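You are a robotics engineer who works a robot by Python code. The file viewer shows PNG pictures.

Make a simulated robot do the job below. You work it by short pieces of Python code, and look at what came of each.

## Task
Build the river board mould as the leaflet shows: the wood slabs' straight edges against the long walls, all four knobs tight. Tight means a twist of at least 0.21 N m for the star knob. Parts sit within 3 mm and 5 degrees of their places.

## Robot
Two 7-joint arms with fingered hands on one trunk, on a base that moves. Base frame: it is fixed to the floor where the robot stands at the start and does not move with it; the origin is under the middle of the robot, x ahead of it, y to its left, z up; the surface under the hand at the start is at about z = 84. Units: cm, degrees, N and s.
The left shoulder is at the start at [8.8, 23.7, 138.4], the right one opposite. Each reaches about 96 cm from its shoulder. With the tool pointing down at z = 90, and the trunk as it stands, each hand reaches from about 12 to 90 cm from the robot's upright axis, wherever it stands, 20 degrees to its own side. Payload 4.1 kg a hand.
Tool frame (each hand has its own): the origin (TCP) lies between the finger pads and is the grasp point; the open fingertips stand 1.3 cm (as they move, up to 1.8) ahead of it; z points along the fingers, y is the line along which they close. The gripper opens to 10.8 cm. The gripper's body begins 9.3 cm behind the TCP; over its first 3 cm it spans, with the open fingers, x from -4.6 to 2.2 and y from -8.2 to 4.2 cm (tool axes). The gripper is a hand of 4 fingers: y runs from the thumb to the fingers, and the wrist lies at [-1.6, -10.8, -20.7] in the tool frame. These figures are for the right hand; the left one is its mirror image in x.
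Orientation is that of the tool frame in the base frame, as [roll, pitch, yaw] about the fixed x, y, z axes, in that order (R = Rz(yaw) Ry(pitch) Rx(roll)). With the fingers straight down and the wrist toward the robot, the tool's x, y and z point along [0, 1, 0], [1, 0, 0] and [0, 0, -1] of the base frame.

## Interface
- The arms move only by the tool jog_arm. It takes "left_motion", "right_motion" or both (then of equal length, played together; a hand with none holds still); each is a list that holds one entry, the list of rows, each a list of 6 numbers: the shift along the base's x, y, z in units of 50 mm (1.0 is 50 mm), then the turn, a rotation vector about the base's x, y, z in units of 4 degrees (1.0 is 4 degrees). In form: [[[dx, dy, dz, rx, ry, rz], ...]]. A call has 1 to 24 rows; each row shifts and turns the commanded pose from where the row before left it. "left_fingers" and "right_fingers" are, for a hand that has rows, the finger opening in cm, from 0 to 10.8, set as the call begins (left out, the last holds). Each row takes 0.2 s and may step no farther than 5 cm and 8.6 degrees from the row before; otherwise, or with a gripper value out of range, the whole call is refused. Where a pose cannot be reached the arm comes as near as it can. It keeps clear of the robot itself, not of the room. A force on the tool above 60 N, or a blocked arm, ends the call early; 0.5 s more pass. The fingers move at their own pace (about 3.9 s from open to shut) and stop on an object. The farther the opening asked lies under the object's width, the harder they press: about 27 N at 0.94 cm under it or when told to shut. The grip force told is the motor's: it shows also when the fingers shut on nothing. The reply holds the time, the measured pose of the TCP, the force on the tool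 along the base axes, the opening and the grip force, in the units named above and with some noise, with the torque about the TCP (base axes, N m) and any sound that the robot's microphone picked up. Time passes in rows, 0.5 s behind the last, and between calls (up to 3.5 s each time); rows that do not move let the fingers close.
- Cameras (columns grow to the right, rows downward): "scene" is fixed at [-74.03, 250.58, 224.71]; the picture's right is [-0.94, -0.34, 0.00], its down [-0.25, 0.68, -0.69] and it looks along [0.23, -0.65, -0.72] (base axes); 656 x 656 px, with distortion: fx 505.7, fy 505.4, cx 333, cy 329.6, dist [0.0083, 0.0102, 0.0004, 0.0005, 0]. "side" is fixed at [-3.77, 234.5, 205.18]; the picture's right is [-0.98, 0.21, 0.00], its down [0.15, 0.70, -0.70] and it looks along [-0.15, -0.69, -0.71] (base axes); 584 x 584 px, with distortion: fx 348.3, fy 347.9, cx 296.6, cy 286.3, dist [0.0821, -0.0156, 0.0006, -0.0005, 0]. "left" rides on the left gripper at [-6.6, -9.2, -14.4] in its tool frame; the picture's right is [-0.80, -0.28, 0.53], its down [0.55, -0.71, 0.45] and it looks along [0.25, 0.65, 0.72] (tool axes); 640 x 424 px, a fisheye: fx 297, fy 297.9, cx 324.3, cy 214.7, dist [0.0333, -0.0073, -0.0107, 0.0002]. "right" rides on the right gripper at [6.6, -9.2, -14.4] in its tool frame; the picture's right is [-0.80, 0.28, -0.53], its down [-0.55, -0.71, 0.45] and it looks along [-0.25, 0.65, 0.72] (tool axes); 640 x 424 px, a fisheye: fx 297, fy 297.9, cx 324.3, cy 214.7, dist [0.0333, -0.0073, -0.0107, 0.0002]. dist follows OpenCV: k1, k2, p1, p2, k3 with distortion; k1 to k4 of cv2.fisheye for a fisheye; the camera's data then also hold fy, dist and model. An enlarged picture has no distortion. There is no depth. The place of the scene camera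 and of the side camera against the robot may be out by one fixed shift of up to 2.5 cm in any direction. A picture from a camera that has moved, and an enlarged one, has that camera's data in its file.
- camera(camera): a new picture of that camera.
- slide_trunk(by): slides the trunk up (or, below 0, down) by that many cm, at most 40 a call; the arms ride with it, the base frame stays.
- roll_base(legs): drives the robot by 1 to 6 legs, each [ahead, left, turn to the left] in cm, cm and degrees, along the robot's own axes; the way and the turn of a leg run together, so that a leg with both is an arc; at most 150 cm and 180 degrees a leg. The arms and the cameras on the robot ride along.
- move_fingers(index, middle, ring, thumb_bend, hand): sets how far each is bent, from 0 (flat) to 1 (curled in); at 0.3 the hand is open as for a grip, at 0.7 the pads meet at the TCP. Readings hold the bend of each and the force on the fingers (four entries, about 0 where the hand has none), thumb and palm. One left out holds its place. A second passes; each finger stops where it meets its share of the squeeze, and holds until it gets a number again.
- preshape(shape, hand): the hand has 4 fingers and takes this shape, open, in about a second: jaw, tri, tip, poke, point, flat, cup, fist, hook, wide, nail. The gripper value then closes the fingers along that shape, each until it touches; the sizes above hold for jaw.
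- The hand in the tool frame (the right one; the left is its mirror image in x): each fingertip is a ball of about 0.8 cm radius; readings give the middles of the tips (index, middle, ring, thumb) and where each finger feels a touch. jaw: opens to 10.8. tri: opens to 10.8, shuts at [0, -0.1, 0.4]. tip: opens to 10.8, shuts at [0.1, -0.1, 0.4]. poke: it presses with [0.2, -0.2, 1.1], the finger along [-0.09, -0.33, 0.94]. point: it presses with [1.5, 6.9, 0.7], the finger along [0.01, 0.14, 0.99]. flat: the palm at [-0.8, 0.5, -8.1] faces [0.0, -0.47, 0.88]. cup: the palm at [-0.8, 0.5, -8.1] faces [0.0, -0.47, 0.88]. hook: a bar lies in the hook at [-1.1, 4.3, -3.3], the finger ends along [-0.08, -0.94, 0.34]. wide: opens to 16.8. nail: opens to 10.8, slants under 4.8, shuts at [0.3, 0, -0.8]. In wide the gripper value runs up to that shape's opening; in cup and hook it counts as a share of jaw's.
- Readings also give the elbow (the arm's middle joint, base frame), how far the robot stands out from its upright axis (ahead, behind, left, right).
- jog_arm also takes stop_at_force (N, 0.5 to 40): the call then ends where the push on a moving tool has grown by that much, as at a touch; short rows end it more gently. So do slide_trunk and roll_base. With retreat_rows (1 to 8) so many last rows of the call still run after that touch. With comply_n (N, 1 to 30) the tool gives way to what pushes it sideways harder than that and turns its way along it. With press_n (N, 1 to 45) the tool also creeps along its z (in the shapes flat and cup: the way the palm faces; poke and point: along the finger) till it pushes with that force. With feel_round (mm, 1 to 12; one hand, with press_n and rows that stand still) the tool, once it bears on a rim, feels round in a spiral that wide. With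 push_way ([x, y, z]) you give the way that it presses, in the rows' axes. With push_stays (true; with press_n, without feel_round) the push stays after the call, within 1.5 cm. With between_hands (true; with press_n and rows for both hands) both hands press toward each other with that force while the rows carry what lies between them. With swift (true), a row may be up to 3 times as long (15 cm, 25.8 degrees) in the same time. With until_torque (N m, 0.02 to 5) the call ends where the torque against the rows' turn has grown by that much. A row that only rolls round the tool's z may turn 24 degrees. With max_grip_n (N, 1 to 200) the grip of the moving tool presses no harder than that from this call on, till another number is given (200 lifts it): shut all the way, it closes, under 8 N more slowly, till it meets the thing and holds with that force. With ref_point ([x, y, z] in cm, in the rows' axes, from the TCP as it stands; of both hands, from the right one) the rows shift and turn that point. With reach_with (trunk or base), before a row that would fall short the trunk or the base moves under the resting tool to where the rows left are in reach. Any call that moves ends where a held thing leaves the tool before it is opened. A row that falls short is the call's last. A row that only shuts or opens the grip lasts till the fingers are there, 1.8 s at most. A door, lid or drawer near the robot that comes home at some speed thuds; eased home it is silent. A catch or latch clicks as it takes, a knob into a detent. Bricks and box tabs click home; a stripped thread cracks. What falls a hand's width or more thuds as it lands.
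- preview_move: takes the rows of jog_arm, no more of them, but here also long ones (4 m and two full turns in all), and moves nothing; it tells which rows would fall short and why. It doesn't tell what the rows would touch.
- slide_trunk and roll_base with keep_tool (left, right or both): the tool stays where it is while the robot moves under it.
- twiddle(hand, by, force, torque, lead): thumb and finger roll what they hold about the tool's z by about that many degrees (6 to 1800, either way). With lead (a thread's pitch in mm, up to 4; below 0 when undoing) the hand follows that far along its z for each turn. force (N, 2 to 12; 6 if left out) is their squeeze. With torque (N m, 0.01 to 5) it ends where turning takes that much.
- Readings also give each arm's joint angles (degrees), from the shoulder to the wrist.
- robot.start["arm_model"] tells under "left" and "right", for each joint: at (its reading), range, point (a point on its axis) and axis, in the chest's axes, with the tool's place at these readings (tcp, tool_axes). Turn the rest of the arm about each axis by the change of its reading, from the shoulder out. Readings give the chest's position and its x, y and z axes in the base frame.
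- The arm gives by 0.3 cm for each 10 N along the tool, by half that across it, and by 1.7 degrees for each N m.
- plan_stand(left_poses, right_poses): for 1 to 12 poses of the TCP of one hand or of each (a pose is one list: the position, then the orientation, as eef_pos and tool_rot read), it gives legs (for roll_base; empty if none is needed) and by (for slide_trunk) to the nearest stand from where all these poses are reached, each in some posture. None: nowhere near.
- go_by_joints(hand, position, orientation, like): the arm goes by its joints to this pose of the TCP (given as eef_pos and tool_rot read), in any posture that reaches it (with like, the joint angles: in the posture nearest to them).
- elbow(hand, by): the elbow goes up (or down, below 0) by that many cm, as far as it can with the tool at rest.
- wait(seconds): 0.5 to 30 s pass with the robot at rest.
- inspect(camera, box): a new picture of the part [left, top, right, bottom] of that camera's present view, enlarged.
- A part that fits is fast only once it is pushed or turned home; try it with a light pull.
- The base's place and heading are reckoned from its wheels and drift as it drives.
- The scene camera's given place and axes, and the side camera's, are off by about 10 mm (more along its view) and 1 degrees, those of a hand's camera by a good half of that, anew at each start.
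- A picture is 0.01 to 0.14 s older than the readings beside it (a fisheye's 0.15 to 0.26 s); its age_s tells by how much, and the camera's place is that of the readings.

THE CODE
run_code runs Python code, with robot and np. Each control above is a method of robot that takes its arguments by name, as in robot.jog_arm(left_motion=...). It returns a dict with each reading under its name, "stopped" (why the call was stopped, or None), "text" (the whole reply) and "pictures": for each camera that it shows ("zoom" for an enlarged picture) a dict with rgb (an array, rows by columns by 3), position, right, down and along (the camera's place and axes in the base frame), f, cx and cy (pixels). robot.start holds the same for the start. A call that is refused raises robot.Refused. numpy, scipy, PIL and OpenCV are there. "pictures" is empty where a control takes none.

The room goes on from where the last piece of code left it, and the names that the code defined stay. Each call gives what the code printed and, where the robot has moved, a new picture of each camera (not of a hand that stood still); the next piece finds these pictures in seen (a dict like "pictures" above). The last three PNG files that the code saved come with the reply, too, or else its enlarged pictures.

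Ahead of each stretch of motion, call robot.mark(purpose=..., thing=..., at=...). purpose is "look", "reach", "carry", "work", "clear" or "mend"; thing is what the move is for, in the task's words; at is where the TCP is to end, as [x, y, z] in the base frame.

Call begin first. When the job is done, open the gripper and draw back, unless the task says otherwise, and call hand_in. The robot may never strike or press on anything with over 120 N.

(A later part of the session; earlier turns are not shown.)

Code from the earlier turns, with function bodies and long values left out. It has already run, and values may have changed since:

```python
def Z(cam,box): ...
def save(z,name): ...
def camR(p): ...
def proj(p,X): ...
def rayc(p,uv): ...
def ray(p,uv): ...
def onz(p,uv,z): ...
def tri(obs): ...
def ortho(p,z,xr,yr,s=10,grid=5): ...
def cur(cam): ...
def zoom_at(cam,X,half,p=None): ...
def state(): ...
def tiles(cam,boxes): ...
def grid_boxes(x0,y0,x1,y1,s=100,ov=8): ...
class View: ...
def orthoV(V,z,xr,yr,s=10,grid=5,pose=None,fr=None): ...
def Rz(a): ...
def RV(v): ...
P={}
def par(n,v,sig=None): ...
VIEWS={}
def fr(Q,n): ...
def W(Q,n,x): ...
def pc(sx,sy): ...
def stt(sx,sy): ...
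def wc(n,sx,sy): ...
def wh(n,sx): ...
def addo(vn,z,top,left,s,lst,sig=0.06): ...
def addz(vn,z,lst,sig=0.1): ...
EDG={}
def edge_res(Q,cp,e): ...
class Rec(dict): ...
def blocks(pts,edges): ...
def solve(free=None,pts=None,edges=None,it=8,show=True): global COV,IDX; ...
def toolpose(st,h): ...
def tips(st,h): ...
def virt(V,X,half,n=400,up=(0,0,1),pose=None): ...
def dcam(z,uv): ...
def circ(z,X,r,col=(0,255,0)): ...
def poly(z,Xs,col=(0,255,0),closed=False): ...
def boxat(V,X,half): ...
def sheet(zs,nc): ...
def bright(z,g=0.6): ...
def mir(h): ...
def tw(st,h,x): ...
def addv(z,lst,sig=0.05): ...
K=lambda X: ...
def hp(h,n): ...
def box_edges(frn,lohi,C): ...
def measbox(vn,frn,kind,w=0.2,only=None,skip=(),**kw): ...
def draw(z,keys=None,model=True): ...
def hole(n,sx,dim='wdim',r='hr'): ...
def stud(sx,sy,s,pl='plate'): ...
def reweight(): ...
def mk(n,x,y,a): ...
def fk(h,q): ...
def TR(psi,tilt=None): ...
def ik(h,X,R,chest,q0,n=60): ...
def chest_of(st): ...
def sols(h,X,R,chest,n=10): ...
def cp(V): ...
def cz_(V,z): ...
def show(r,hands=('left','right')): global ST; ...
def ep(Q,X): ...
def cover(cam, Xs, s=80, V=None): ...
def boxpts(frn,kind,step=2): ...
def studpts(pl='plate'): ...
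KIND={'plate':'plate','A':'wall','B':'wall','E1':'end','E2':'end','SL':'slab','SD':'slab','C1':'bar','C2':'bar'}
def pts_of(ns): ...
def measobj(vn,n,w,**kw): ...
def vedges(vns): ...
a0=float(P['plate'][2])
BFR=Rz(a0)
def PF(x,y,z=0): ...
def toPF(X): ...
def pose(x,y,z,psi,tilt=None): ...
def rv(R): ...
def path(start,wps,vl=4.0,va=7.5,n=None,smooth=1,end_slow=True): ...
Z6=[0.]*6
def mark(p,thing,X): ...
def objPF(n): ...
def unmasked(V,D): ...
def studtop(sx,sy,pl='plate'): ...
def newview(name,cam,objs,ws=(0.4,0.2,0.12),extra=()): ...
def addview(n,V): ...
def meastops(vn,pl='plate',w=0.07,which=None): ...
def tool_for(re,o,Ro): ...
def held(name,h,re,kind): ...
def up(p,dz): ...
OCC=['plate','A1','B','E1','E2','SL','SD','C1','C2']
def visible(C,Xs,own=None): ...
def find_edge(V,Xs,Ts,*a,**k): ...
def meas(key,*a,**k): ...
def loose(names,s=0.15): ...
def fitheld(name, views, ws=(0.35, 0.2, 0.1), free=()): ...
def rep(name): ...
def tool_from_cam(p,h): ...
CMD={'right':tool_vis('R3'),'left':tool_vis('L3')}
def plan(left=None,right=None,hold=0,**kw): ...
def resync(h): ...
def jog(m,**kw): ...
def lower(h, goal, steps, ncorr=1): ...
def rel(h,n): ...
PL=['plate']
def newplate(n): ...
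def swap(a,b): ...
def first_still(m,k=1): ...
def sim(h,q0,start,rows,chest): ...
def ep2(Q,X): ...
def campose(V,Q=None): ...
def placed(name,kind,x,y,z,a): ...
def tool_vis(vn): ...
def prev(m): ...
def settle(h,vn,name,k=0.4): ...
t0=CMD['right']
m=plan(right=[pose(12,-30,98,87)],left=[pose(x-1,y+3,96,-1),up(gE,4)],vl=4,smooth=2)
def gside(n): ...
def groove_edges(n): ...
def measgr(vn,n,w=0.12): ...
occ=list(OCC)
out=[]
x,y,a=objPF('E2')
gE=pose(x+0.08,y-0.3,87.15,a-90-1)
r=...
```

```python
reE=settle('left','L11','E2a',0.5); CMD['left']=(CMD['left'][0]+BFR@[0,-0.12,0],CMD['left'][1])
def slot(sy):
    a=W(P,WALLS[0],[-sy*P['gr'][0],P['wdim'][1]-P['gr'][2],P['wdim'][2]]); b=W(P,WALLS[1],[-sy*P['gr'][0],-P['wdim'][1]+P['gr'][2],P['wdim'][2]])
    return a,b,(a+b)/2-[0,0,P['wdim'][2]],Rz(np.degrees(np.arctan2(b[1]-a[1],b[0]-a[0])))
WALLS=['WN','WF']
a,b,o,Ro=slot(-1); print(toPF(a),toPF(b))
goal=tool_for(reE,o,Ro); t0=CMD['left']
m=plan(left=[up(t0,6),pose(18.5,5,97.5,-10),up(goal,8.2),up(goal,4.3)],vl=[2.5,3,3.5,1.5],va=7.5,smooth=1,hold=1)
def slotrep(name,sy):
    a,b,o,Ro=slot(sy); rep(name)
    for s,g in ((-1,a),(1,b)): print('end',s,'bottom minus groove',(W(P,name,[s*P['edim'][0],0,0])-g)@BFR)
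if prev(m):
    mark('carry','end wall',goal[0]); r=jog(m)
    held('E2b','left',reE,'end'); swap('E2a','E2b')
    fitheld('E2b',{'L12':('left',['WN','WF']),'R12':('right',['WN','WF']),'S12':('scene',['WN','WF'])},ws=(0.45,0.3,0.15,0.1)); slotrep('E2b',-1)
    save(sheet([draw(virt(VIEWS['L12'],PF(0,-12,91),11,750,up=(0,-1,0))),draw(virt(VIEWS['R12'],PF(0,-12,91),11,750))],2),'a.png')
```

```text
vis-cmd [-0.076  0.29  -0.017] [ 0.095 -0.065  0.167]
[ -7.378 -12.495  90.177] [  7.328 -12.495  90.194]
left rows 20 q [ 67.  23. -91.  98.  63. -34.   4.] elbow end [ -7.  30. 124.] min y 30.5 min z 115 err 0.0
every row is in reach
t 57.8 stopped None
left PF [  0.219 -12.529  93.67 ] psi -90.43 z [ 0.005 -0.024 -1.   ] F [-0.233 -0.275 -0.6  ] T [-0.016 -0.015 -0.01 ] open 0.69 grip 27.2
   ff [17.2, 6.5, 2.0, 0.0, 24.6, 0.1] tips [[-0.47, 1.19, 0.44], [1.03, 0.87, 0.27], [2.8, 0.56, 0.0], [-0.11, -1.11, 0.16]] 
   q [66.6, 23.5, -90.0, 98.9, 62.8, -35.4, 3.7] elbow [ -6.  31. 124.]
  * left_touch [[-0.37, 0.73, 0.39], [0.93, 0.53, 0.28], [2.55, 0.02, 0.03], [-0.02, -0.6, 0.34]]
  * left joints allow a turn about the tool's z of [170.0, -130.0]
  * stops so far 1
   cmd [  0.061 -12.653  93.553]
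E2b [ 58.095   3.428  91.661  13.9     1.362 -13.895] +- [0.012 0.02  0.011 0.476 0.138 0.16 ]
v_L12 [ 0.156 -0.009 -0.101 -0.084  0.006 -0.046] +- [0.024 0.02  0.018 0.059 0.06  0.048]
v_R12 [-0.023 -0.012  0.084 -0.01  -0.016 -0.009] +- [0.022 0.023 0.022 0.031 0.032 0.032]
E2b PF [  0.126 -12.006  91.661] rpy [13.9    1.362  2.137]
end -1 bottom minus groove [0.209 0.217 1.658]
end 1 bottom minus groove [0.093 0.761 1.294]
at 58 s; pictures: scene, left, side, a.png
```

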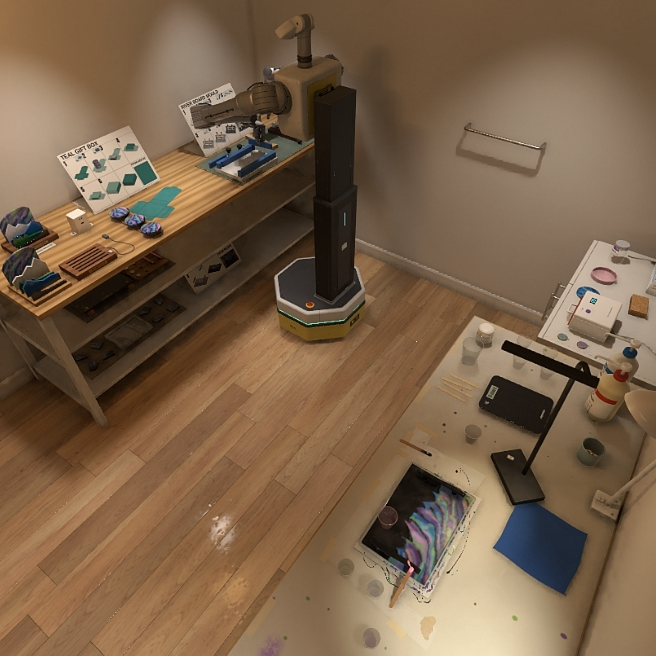

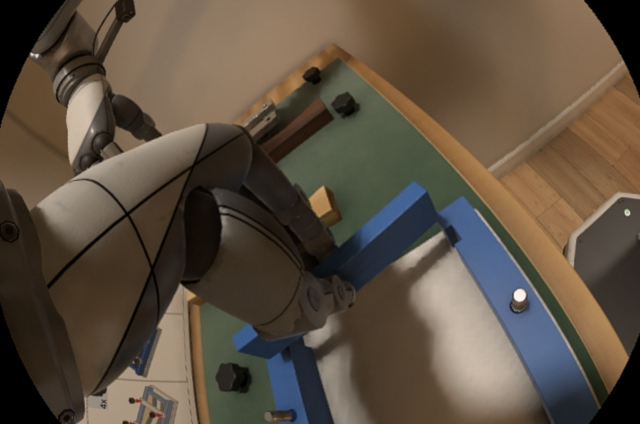

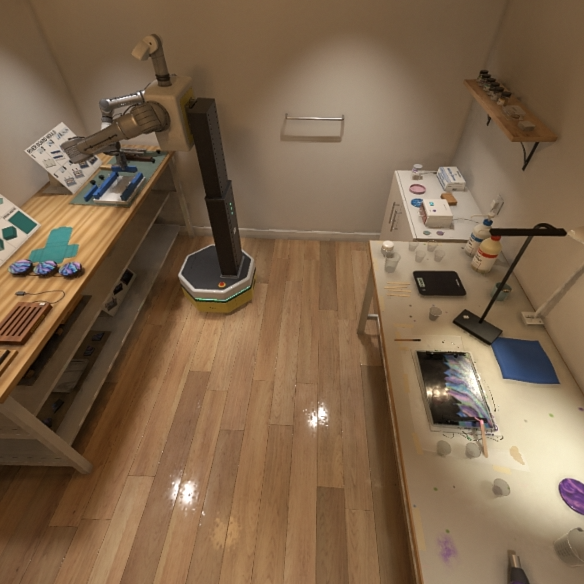

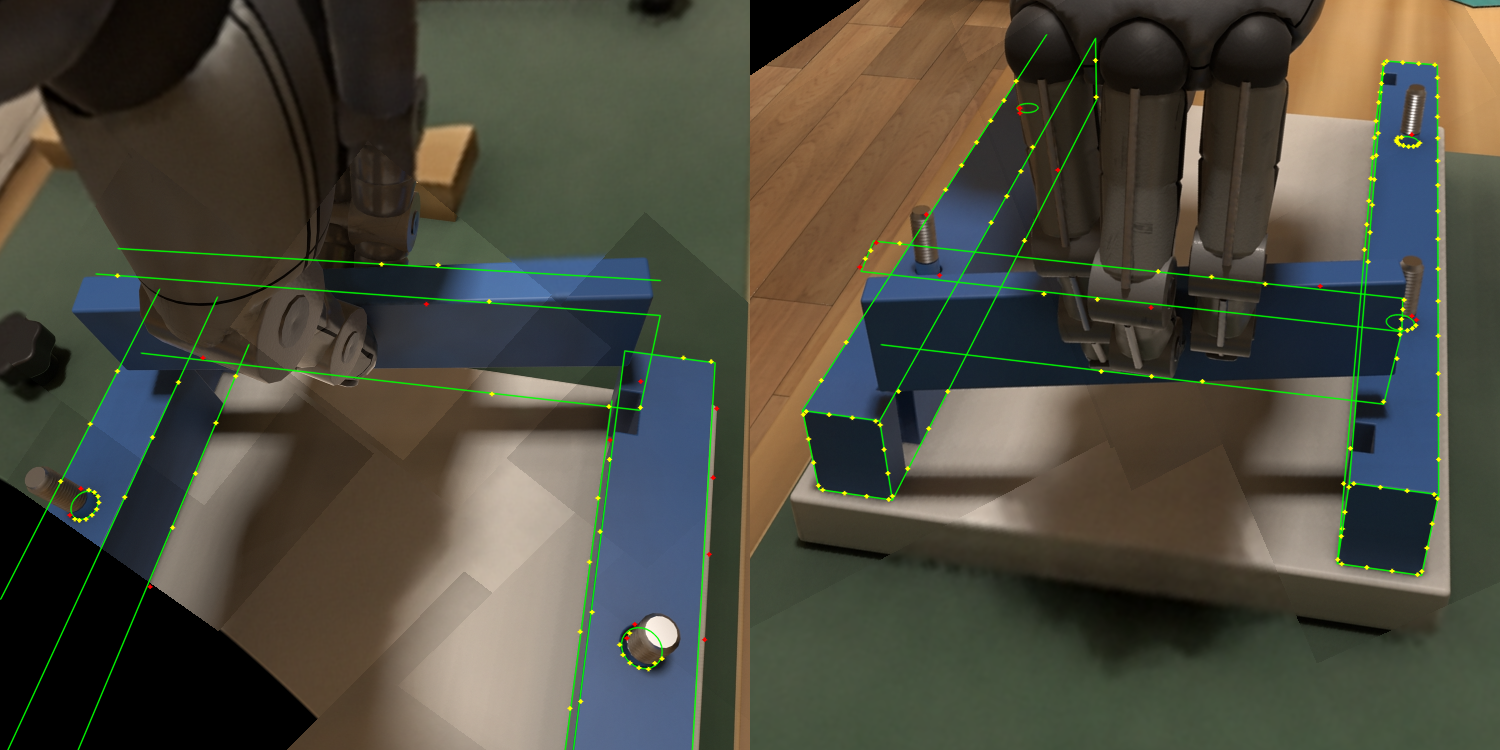

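```python
def drop(vns,names=None):
    for k in list(EDG):
        if k[0] in vns and (names is None or k[1] in names): del EDG[k]
drop(['L12','R12','S12']); P['v_L12'][:]=0
occ=list(OCC)
vs={'L12':('left',['WN','WF']),'R12':('right',['WN','WF']),'S12':('scene',['WN','WF'])}
par('E2b',list(PF(0.2,-12.45,91.4))+[0,0,a0+11],[1,1,1,6,6,6])
def fitstatic(views,ws=(0.45,0.3,0.15),s=0.2):
    hv=[v for v in views if views[v][0] in('left','right')]
    loose(hv,s)
    for w in ws:
        for vn in hv:
            for n in views[vn][1]:
                measobj(vn,n,w)
                if KIND[n]=='wall' and w<0.2: measgr(vn,n)
            if w<0.2: meastops(vn,PL[0],0.1)
        reweight(); solve(['v_'+v for v in hv],[],[e for k,e in EDG.items() if k[0] in hv and (k[1] in views[k[0]][1] or k[1]=='stud')],show=['v_'+v for v in hv] if w==ws[-1] else False)
fitstatic(vs)
def fitonly(name,views,ws=(0.45,0.3,0.15,0.1)):
    for w in ws:
        for vn in views: measobj(vn,name,w)
        reweight(); fre=[name]+(['v_'+v for v in views] if w<0.2 else []); solve(fre,[],vedges(views),show=fre if w==ws[-1] else False)
fitonly('E2b',vs); slotrep('E2b',-1)
print(toPF(tool_vis('L12')[0]))
save(sheet([draw(virt(VIEWS['L12'],PF(0,-12,91),11,750,up=(0,-1,0))),draw(virt(VIEWS['R12'],PF(0,-12,91),11,750))],2),'a.png')
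```

```text
v_L12 [ 0.203  0.004 -0.115 -0.049 -0.09   0.036] +- [0.046 0.03  0.02  0.098 0.124 0.059]
v_R12 [-0.034 -0.02   0.092 -0.014  0.    -0.029] +- [0.022 0.021 0.023 0.031 0.03  0.029]
E2b [58.232  2.936 91.55   0.102 -2.258 -4.529] +- [0.007 0.012 0.007 0.264 0.069 0.08 ]
v_L12 [ 0.192  0.01  -0.134 -0.014 -0.083  0.017] +- [0.041 0.028 0.017 0.092 0.113 0.053]
v_R12 [-0.032 -0.014  0.099 -0.004 -0.007 -0.02 ] +- [0.02  0.02  0.02  0.029 0.029 0.028]
E2b PF [  0.394 -12.441  91.55 ] rpy [ 0.102 -2.258 11.503]
end -1 bottom minus groove [ 0.622 -1.401  1.086]
end 1 bottom minus groove [0.216 1.508 1.644]
[  0.227 -12.51   93.772]
at 58 s; pictures: a.png
```

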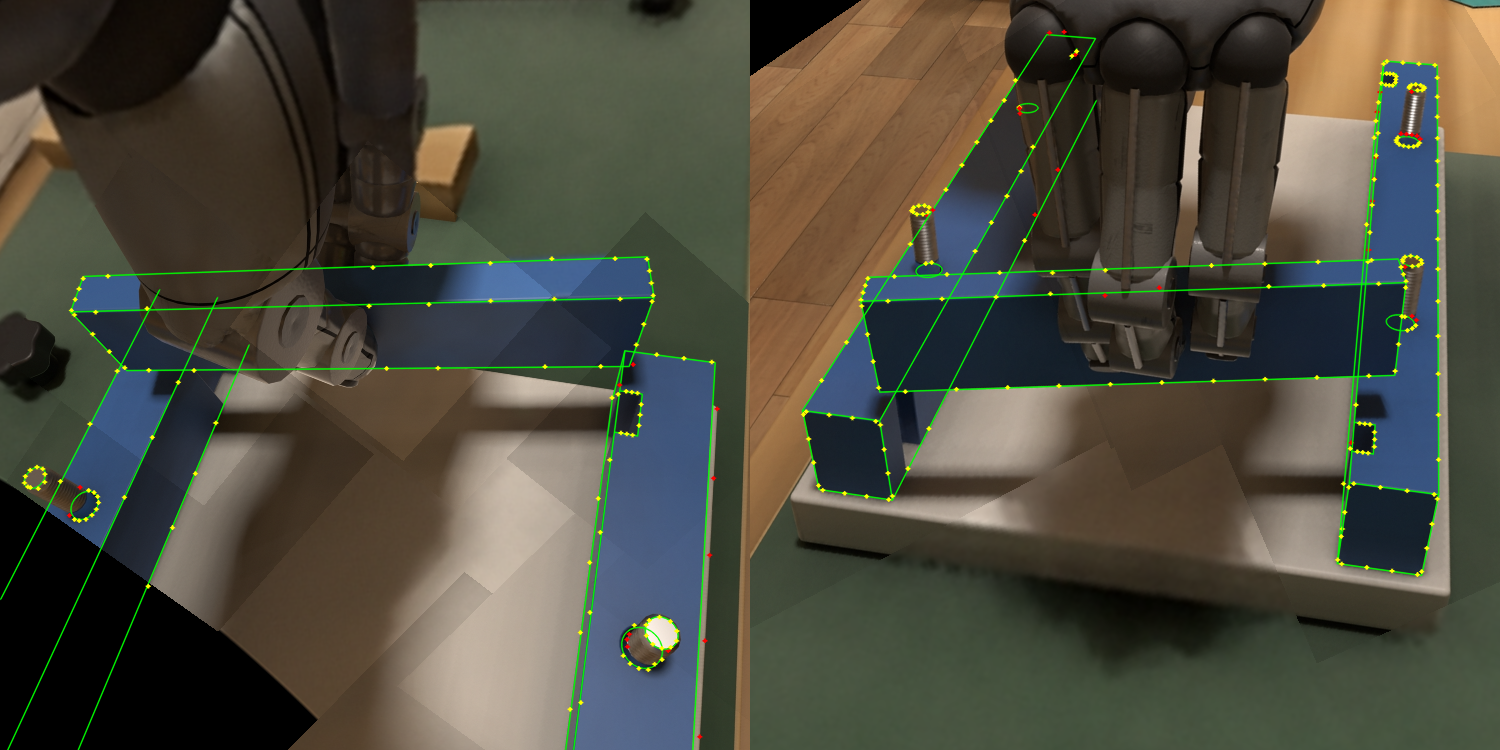

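```python
_mo=measobj
NOHOLE={'WN','WF'}
def measobj(vn,n,w,**kw):
    _mo(vn,n,w,**kw)
    if n in NOHOLE:
        for sx in (1,-1): EDG.pop((vn,n,'h',sx),None)
for k in list(EDG):
    if k[1] in NOHOLE and k[2]=='h': del EDG[k]
fitonly('E2b',vs,ws=(0.1,))
reE=settle('left','L12','E2b',0.3)
goal=tool_for(reE,*slot(-1)[2:])
m=plan(left=[up(goal,4.6),up(goal,3.9)],vl=[1,0.4],va=4.5,smooth=0,hold=1)
r=jog(m)
def hover_fit(new,old,h,re,kind,views,ws=(0.45,0.3,0.15,0.1)):
    held(new,h,re,kind); swap(old,new)
    for vn,(cam,objs) in views.items(): addview(vn,cover(cam,pts_of(objs+[new])+studpts(PL[0]),s=100 if cam in('left','right') else 70))
    fitstatic(views); fitonly(new,views,ws)
vs={'L13':('left',['WN','WF']),'R13':('right',['WN','WF'])}
hover_fit('E2c','E2b','left',reE,'end',vs); slotrep('E2c',-1)
save(sheet([draw(virt(VIEWS['L13'],PF(0,-12,91),11,750,up=(0,-1,0))),draw(virt(VIEWS['R13'],PF(0,-12,91),11,750))],2),'a.png')
```

```text
E2b [58.234  2.94  91.551  0.143 -2.265 -4.502] +- [0.007 0.012 0.007 0.266 0.07  0.081]
v_L12 [ 0.165  0.004 -0.144 -0.044 -0.007 -0.005] +- [0.043 0.029 0.018 0.096 0.119 0.055]
v_R12 [-0.04  -0.024  0.091 -0.019  0.013 -0.03 ] +- [0.021 0.021 0.021 0.03  0.03  0.03 ]
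vis-cmd [0.167 0.153 0.227] [ 0.483  0.101 -0.242]
t 59.5 stopped None
left PF [ -0.045 -12.698  92.92 ] psi -102.05 z [-0.042 -0.028 -0.999] F [-0.795 -0.853 -0.3  ] T [-0.044  0.008 -0.03 ] open 0.74 grip 27.4
   ff [17.0, 6.3, 1.9, 0.0, 24.2, 0.0] tips [[-0.47, 1.19, 0.44], [1.03, 0.87, 0.27], [2.8, 0.56, 0.0], [-0.08, -1.13, 0.25]] 
   q [71.6, 21.3, -91.9, 92.8, 88.8, -33.5, -23.3] elbow [ -6.  28. 127.]
  * left_touch [[-0.42, 0.7, 0.39], [1.0, 0.42, 0.31], [2.77, 0.0, -0.03], [0.12, -0.64, 0.2]]
  * left joints allow a turn about the tool's z of [150.0, 0.0]
  * stops so far 1
   cmd [ -0.113 -12.518  93.16 ]
v_L13 [ 0.075  0.033 -0.111  0.073 -0.079 -0.016] +- [0.042 0.034 0.027 0.101 0.102 0.085]
v_R13 [-0.036 -0.01   0.117  0.037 -0.026  0.001] +- [0.024 0.023 0.023 0.032 0.034 0.031]
E2c [ 57.882   2.944  90.739   0.139   0.548 -16.064] +- [0.009 0.013 0.01  0.258 0.086 0.091]
v_L13 [ 0.081  0.054 -0.143  0.127 -0.115 -0.037] +- [0.038 0.03  0.021 0.091 0.095 0.072]
v_R13 [-0.037 -0.006  0.113  0.038 -0.026  0.004] +- [0.022 0.022 0.021 0.031 0.033 0.03 ]
E2c PF [  0.055 -12.53   90.739] rpy [ 0.139  0.548 -0.032]
end -1 bottom minus groove [ 0.131 -0.031  0.632]
end 1 bottom minus groove [ 0.028 -0.039  0.476]
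at 60 s; pictures: scene, left, side, a.png
```

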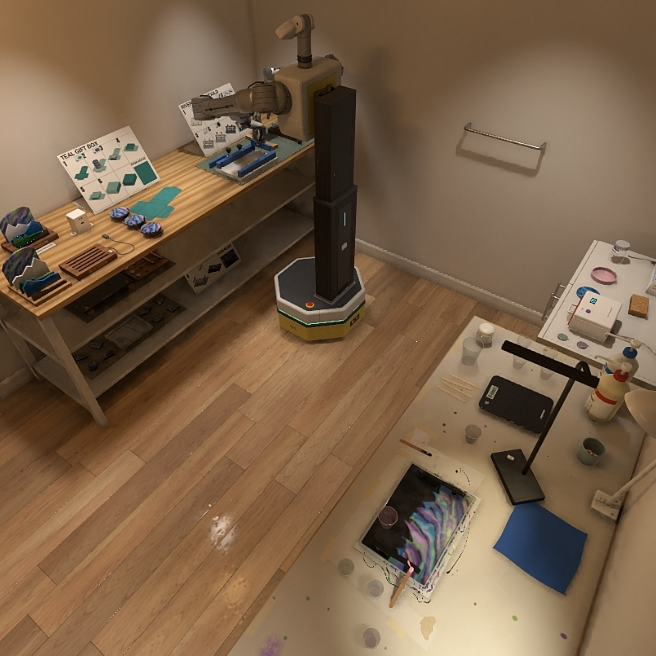

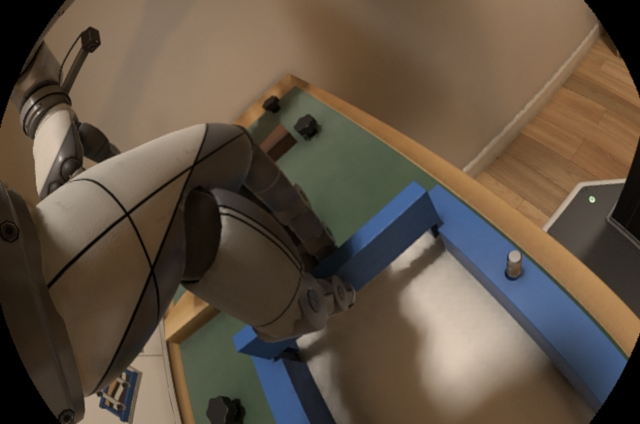

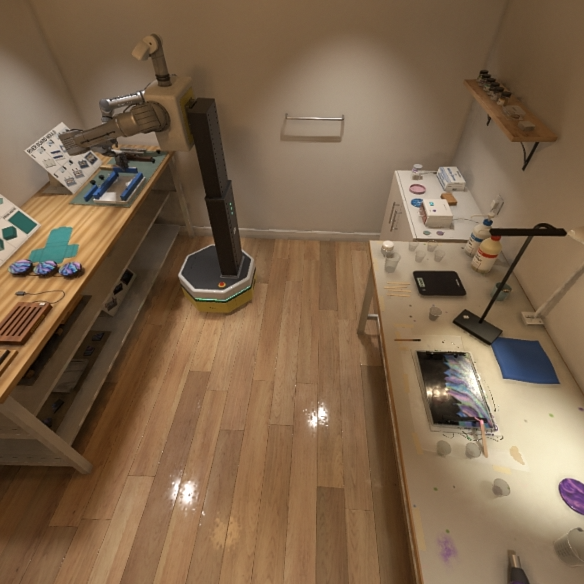

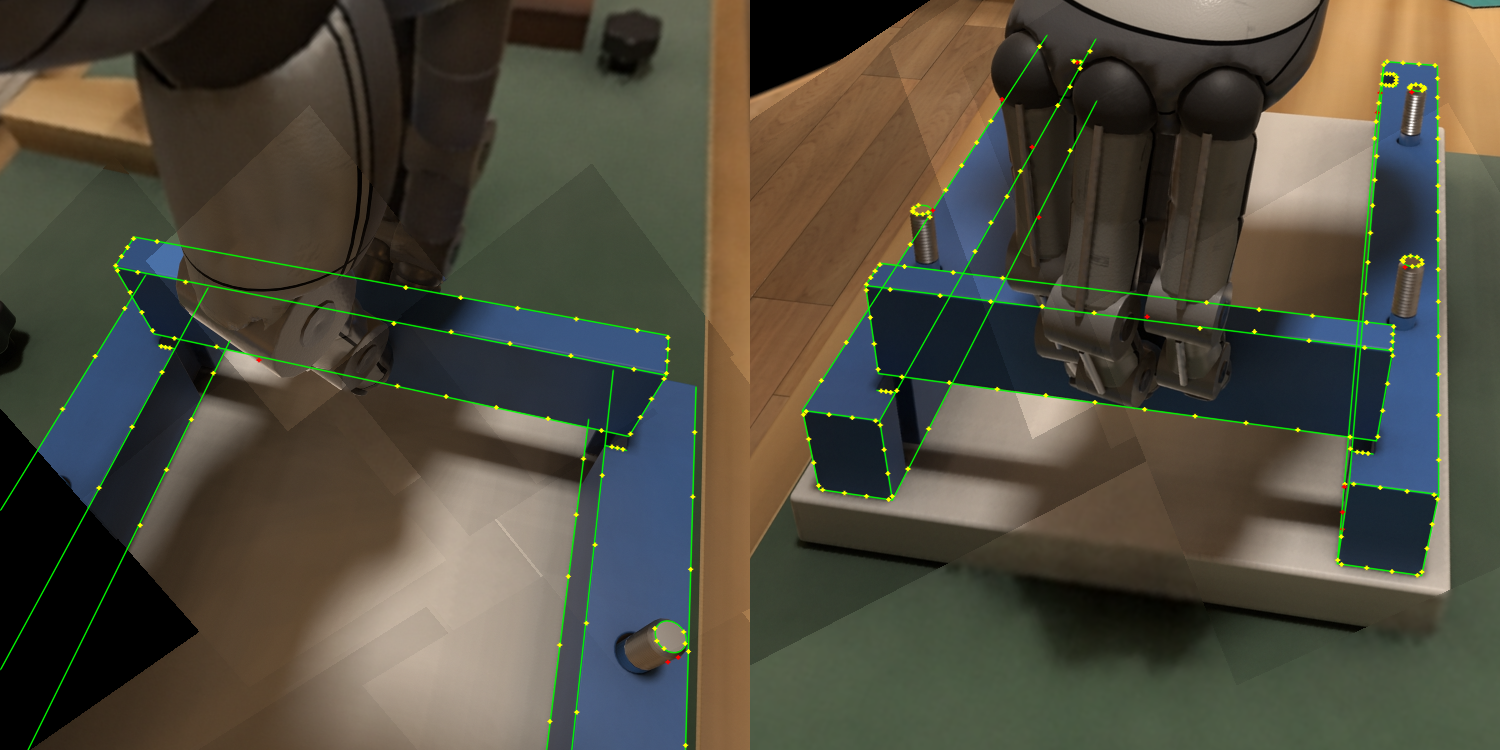

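```python
reE=settle('left','L13','E2c',0.3)
goal=tool_for(reE,*slot(-1)[2:])
r=jog(lower('left',goal,[0.18,0.12],1))
vs={'L14':('left',['WN','WF']),'R14':('right',['WN','WF'])}
hover_fit('E2d','E2c','left',reE,'end',vs,ws=(0.25,0.15,0.1)); slotrep('E2d',-1)
```

```text
vis-cmd [ 0.089 -0.073 -0.195] [-0.234  0.255 -0.033]
corr [-0.101  0.041 -3.713] [-0.209 -0.471  0.024] sum steps 0.3
t 60.4 stopped None
left PF [ -0.21  -12.486  92.63 ] psi -101.98 z [-0.031 -0.027 -0.999] F [ 0.111 -0.384 -0.6  ] T [ 0.016  0.015 -0.02 ] open 0.82 grip 27.3
   ff [16.6, 6.1, 2.0, 0.0, 23.6, 0.1] tips [[-0.47, 1.19, 0.44], [1.03, 0.87, 0.27], [2.8, 0.56, 0.0], [-0.08, -1.13, 0.25]] 
   q [71.4, 21.5, -92.5, 93.3, 87.1, -32.8, -22.2] elbow [ -6.  29. 127.]
  * left_touch [[-0.41, 0.66, 0.36], [0.93, 0.47, 0.3], [2.81, -0.06, 0.03], [0.13, -0.68, 0.2]]
  * left joints allow a turn about the tool's z of [150.0, 0.0]
  * stops so far 1
   cmd [ -0.125 -12.55   92.665]
v_L14 [ 0.026  0.057 -0.044 -0.096  0.075 -0.095] +- [0.047 0.036 0.027 0.107 0.123 0.084]
v_R14 [-0.02  -0.046  0.119  0.019 -0.043 -0.006] +- [0.024 0.021 0.022 0.029 0.034 0.026]
E2d [ 57.812   3.091  90.553   0.915   0.082 -16.163] +- [0.009 0.014 0.01  0.271 0.087 0.093]
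v_L14 [ 0.027  0.082 -0.085 -0.032  0.047 -0.127] +- [0.044 0.032 0.021 0.098 0.117 0.073]
v_R14 [-0.018 -0.04   0.113  0.021 -0.046 -0.003] +- [0.023 0.02  0.02  0.028 0.033 0.026]
E2d PF [ -0.053 -12.408  90.553] rpy [ 0.915  0.082 -0.131]
end -1 bottom minus groove [0.024 0.104 0.387]
end 1 bottom minus groove [-0.079  0.07   0.349]
at 60 s; pictures: scene, side, 486_zoom.png, 487_zoom.png, 488_zoom.png
```

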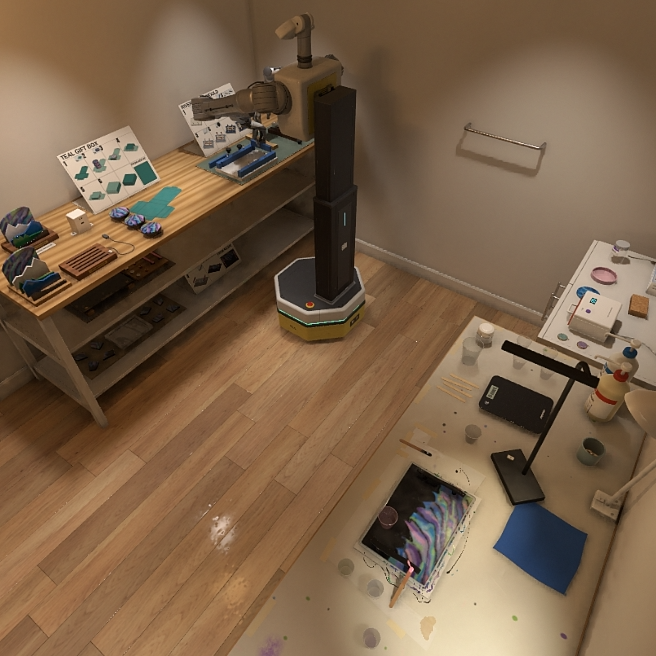

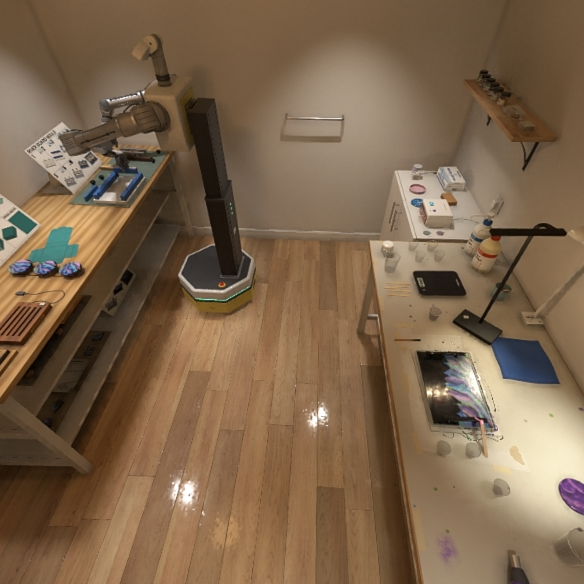

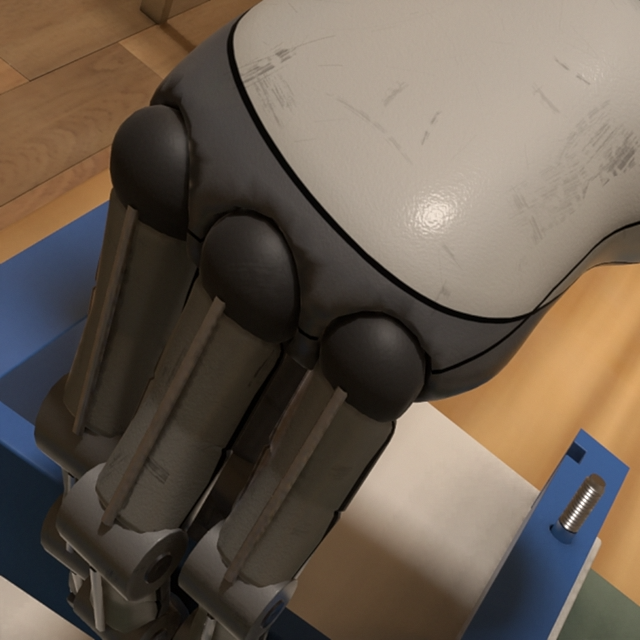

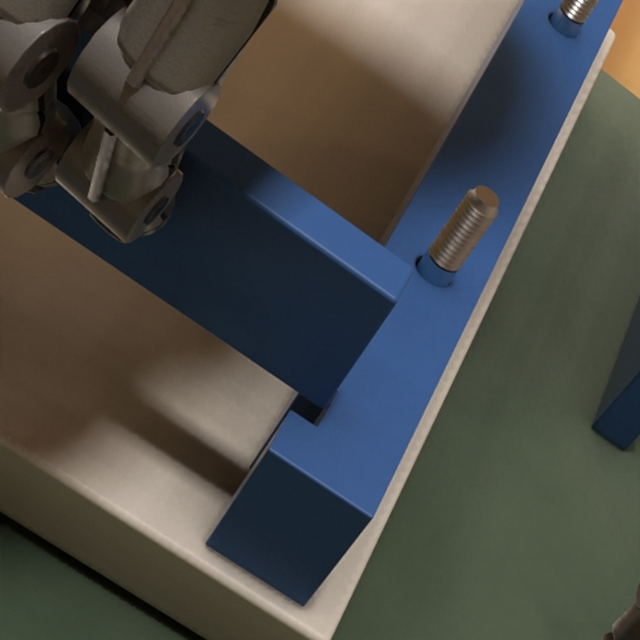

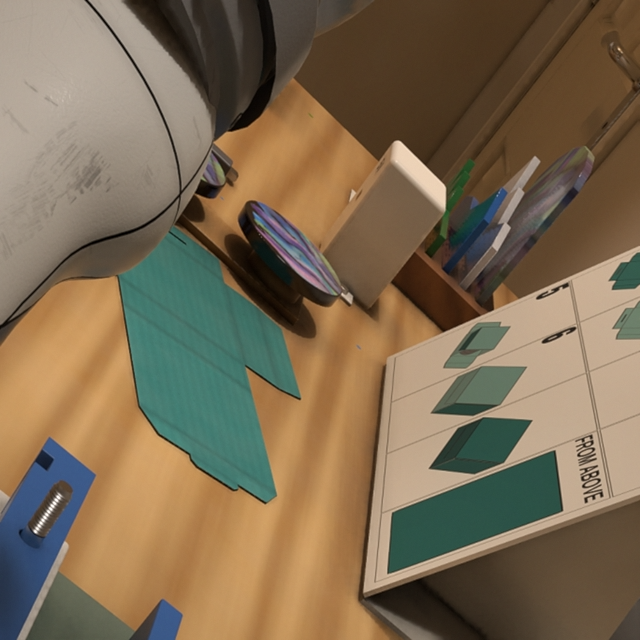

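```python
reE=settle('left','L14','E2d',0.0)
def rowsPF(h,lst):
    return {h+'_motion':[[[float(v) for v in np.r_[BFR@np.array(r[:3],float)/5,BFR@np.array(r[3:] if len(r)>3 else [0,0,0],float)/4]] for r in lst]]}
m=rowsPF('left',[(0.02,-0.08,-0.12),(0,0,-0.12),(0,0,-0.12),(0,0,-0.12),(0,0,-0.15),(0,0,-0.2),(0,0,-0.3)]+[(0,0,-0.45)]*5+[(0,0,-0.15),(0,0,-0.1)])
r=jog(m,stop_at_force=5)
```

```text
vis-cmd [-0.022  0.038  0.083] [ 0.181  0.006 -0.017]
t 64.0 stopped stopped in row 14 (left hand): the force on the tool changed by as much as was asked; the commanded pose now lies on the row's line, as far along as the tool got
left PF [ -0.352 -12.787  89.24 ] psi -102.08 z [-0.028 -0.031 -0.999] F [ 1.567 -0.381  0.4  ] T [-0.025  0.014  0.   ] open 0.82 grip 26.3
   ff [16.6, 6.2, 2.2, 0.1, 24.1, 0.1] tips [[-0.47, 1.19, 0.44], [1.03, 0.87, 0.27], [2.84, 0.48, 0.03], [-0.06, -1.18, 0.14]] 
   q [68.3, 19.1, -93.1, 89.0, 86.9, -32.0, -25.5] elbow [ -6.  28. 125.]
  * left_touch [[-0.4, 0.6, 0.41], [0.94, 0.41, 0.31], [2.76, -0.02, 0.01], [0.12, -0.67, 0.17]]
  * left joints allow a turn about the tool's z of [80.0, 0.0]
  * stops so far 1
  * stopped in row 14 (left hand) the force on the tool changed by as much as was asked; the commanded pose now lies on the row's line, as far along as the tool got
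   cmd [ -0.127 -12.592  89.118]
   resync [ -0.223 -12.794  89.244]
at 64 s; pictures: scene, left, side
```

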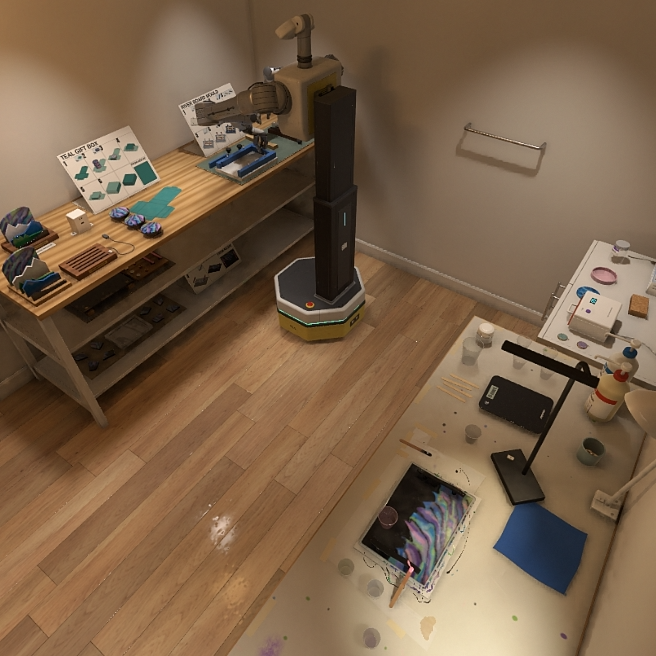

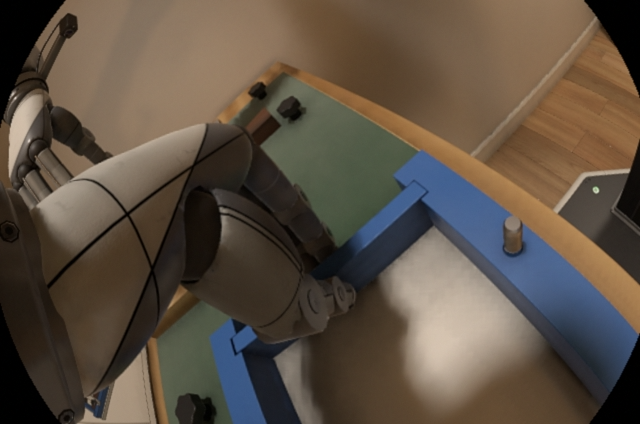

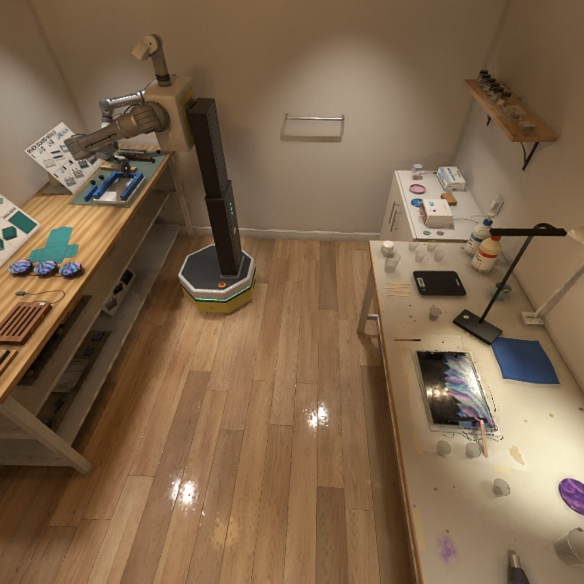

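```python
t0=CMD['left']
mark('clear','end wall',up(t0,7)[0])
r=jog(first_still(plan(left=[up(t0,7)],vl=2.5,smooth=0)),left_fingers=2.8)
placed('ER','end',0,-12.49,0.1,0); swap('E2d','ER')
x,y,a=objPF('E1'); gE=pose(x+0.12,y-0.4,87.15,a-90-1)
m=plan(left=[up(gE,8.5),up(gE,3.5),gE],vl=[4,2.5,1.3],smooth=1)
if r['stopped'] is None and prev(m):
    mark('reach','end wall',gE[0]); r=jog(m)
    if r['stopped'] is None and np.linalg.norm(r['left_contact_force'])<3 and abs(toPF(r['left_eef_pos'])[0]-x-0.1)<0.35:
        r=jog({'left_motion':[[Z6]]},left_fingers=0,max_grip_n=12)
```

```text
t 66.3 stopped None
left PF [ -0.189 -12.812  96.13 ] psi -102.08 z [-0.028 -0.031 -0.999] F [-0.316  0.013  0.3  ] T [-0.003  0.01   0.02 ] open 2.92 grip 0.0
   ff [0.0, 0.0, 0.0, 0.0, 0.1, 0.0] tips [[-0.85, 2.25, 0.41], [1.07, 2.12, 0.4], [2.74, 2.23, 0.01], [0.09, -2.31, 0.25]] 
   q [73.1, 23.2, -90.0, 96.8, 86.4, -35.3, -19.1] elbow [ -5.  29. 129.]
  * left joints allow a turn about the tool's z of [160.0, -130.0]
  * stops so far 1
   cmd [ -0.223 -12.794  96.244]
left rows 20 q [ 44.  26. -73.  86.  13. -66.  80.] elbow end [-15.  36. 113.] min y 29.9 min z 113 err 0.0
every row is in reach
t 70.9 stopped None
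left PF [14.814  7.033 86.82 ] psi -1.03 z [ 0.003 -0.    -1.   ] F [0.425 0.331 0.2  ] T [-0.029 -0.008 -0.03 ] open 2.92 grip 0.0
   ff [0.0, 0.1, 0.1, 0.0, 0.0, 0.1] tips [[-0.85, 2.25, 0.41], [1.07, 2.12, 0.4], [2.74, 2.23, 0.01], [0.09, -2.31, 0.25]] 
   q [43.8, 26.4, -72.9, 86.9, 12.5, -66.3, 80.3] elbow [-15.  36. 113.]
  * left joints allow a turn about the tool's z of [60.0, -100.0]
  * stops so far 1
   cmd [15.08   6.583 87.15 ]
   resync [14.912  6.897 86.951]
t 72.6 stopped None
left PF [14.794  6.996 86.81 ] psi -1.03 z [ 0.003 -0.    -1.   ] F [0.122 0.66  0.1  ] T [-0.044  0.008 -0.02 ] open 0.81 grip 12.1
   ff [6.3, 2.5, 1.6, 0.1, 10.5, 0.0] tips [[-0.79, 1.01, 0.47], [1.05, 0.87, 0.39], [2.72, 0.86, -0.03], [-0.04, -1.47, 0.24]] 
   q [43.8, 26.4, -72.9, 86.9, 12.4, -66.3, 80.3] elbow [-15.  37. 113.]
  * left_mean force [0.12, 0.0, 0.13]
  * left_touch [[-0.93, 0.52, 0.4], [0.89, 0.37, 0.44], [2.8, 0.14, 0.02], [0.05, -0.72, 0.33]]
  * right_mean force [-0.07, 0.01, 0.09]
  * left joints allow a turn about the tool's z of [60.0, -100.0]
  * stops so far 1
   cmd [14.912  6.897 86.951]
at 73 s; pictures: scene, left, side
```

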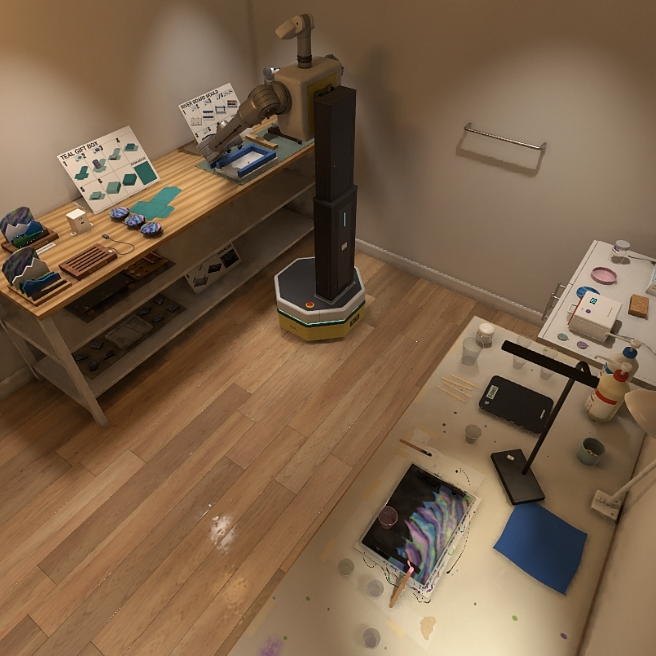

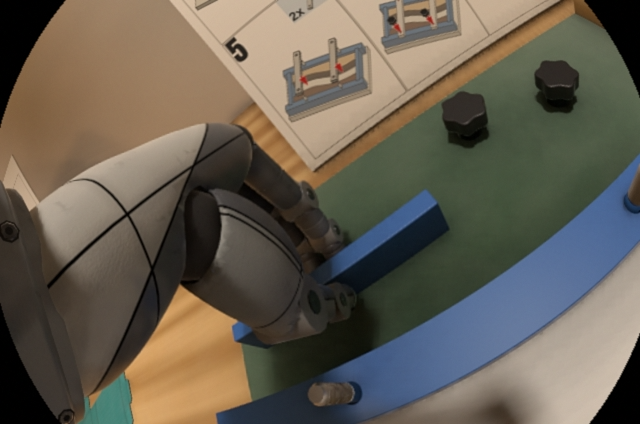

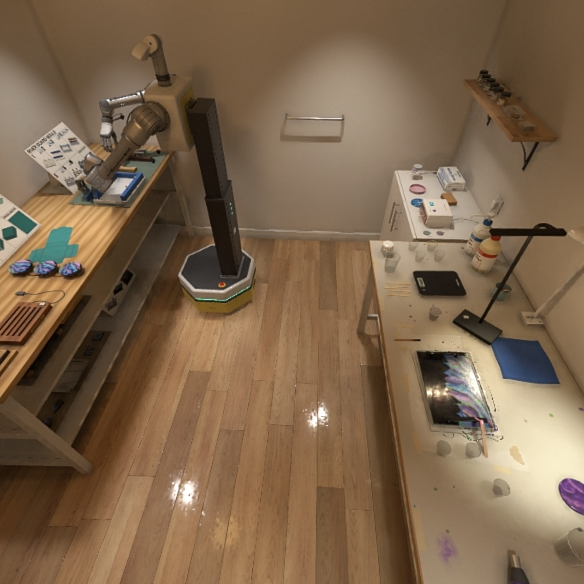

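```python
def renew(old,new,sig=(.08,.08,.05,.3,.2,.3)):
    par(new,P[old].copy(),list(sig)); KIND[new]=KIND[old]; swap(old,new)
    if old in NOHOLE: NOHOLE.add(new)
    if old in WALLS: WALLS[WALLS.index(old)]=new
renew('WN','WN2'); renew('WF','WF2')
held('E1a','left',rel('left','E1'),'end'); swap('E1','E1a')
vs={'L15':('left',['WF2']),'R15':('right',['plate3','WN2','WF2','ER','SL']),'S15':('scene',['plate3','WN2','WF2','ER'])}
for vn,(cam,objs) in vs.items(): addview(vn,cover(cam,pts_of(objs+['E1a'])+studpts(PL[0]),s=100 if cam!='scene' else 70))
fitstatic(vs); fitonly('E1a',vs,(0.35,0.2,0.1))
for n in vs['S15'][1]: measobj('S15',n,0.12)
reweight()
fre=['WN2','WF2','ER','E1a','v_L15','v_R15']; solve(fre,[],vedges(vs),show=fre)
for n in ('WN2','WF2','ER','E1a'): rep(n)
save(sheet([draw(virt(VIEWS['L15'],PF(12,4,88),13,700,up=(1,0,0))),draw(virt(VIEWS['R15'],PF(3,-5,89),14,700))],2),'a.png')
reE=settle('left','L15','E1a',0.3)
goal=tool_for(reE,*slot(1)[2:]); t0=CMD['left']
m=plan(left=[up(t0,6.5),pose(14,7.5,97.5,-8),up(goal,8.2),up(goal,4.1)],vl=[2.5,3,3.5,1.4],va=7.5,smooth=1,hold=1)
if prev(m):
    mark('carry','end wall',goal[0]); r=jog(m)
```

```text
v_L15 [-0.058 -0.033 -0.105 -0.223  0.26   0.051] +- [0.029 0.029 0.022 0.122 0.117 0.081]
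v_R15 [-0.022 -0.002  0.29   0.138 -0.048 -0.013] +- [0.018 0.014 0.018 0.021 0.027 0.02 ]
E1a [77.281 17.625 84.872  1.036  0.01  76.93 ] +- [0.012 0.015 0.01  0.206 0.074 0.061]
v_L15 [-0.075 -0.002 -0.056 -0.277  0.281  0.021] +- [0.025 0.026 0.016 0.089 0.086 0.068]
v_R15 [-0.021 -0.005  0.285  0.13  -0.051 -0.01 ] +- [0.017 0.013 0.017 0.021 0.024 0.019]
WN2 [  53.585   17.187   87.02     0.015   -0.008 -106.398] +- [0.009 0.015 0.008 0.157 0.037 0.033]
WF2 [  68.949   12.756   87.032    0.978   -0.032 -106.047] +- [0.009 0.014 0.008 0.148 0.037 0.032]
ER [ 57.657   2.927  87.044  -0.731   0.014 -16.042] +- [0.014 0.016 0.009 0.283 0.1   0.135]
E1a [77.293 17.606 84.856  1.044 -0.003 76.938] +- [0.013 0.015 0.011 0.205 0.075 0.064]
v_L15 [-0.075  0.044 -0.033 -0.131  0.259 -0.051] +- [0.025 0.027 0.017 0.093 0.091 0.071]
v_R15 [-0.023 -0.027  0.176  0.037 -0.065  0.013] +- [0.025 0.022 0.022 0.033 0.034 0.025]
WN2 PF [-8.008 -0.028 87.02 ] rpy [  0.015  -0.008 -90.366]
WF2 PF [ 7.982 -0.044 87.032] rpy [  0.978  -0.032 -90.015]
ER PF [ -0.156 -12.608  87.044] rpy [-0.731  0.014 -0.01 ]
E1a PF [14.661  6.922 84.856] rpy [ 1.044 -0.003 92.97 ]
vis-cmd [-0.036 -0.114  0.157] [-0.148  0.265  0.1  ]
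left rows 21 q [ 66.  54. -96. 113.  89. -28. -31.] elbow end [-12.  49. 132.] min y 36.5 min z 114 err 0.0
every row is in reach
t 78.1 stopped None
left PF [-0.047 12.22  93.23 ] psi -94.12 z [-0.007 -0.021 -1.   ] F [-0.275  0.233 -0.5  ] T [-0.008 -0.044  0.03 ] open 0.62 grip 12.1
   ff [6.0, 3.0, 1.4, 0.1, 10.4, 0.0] tips [[-0.79, 1.01, 0.47], [1.05, 0.87, 0.39], [2.78, 0.83, 0.05], [-0.04, -1.47, 0.24]] 
   q [67.4, 54.4, -96.9, 113.7, 89.2, -26.5, -30.7] elbow [-12.  49. 132.]
  * left_touch [[-0.88, 0.51, 0.37], [0.9, 0.35, 0.4], [2.74, 0.2, -0.06], [-0.03, -0.77, 0.34]]
  * left joints allow a turn about the tool's z of [220.0, 0.0]
  * stops so far 1
   cmd [-0.149 12.28  93.372]
at 78 s; pictures: scene, left, side, a.png
```

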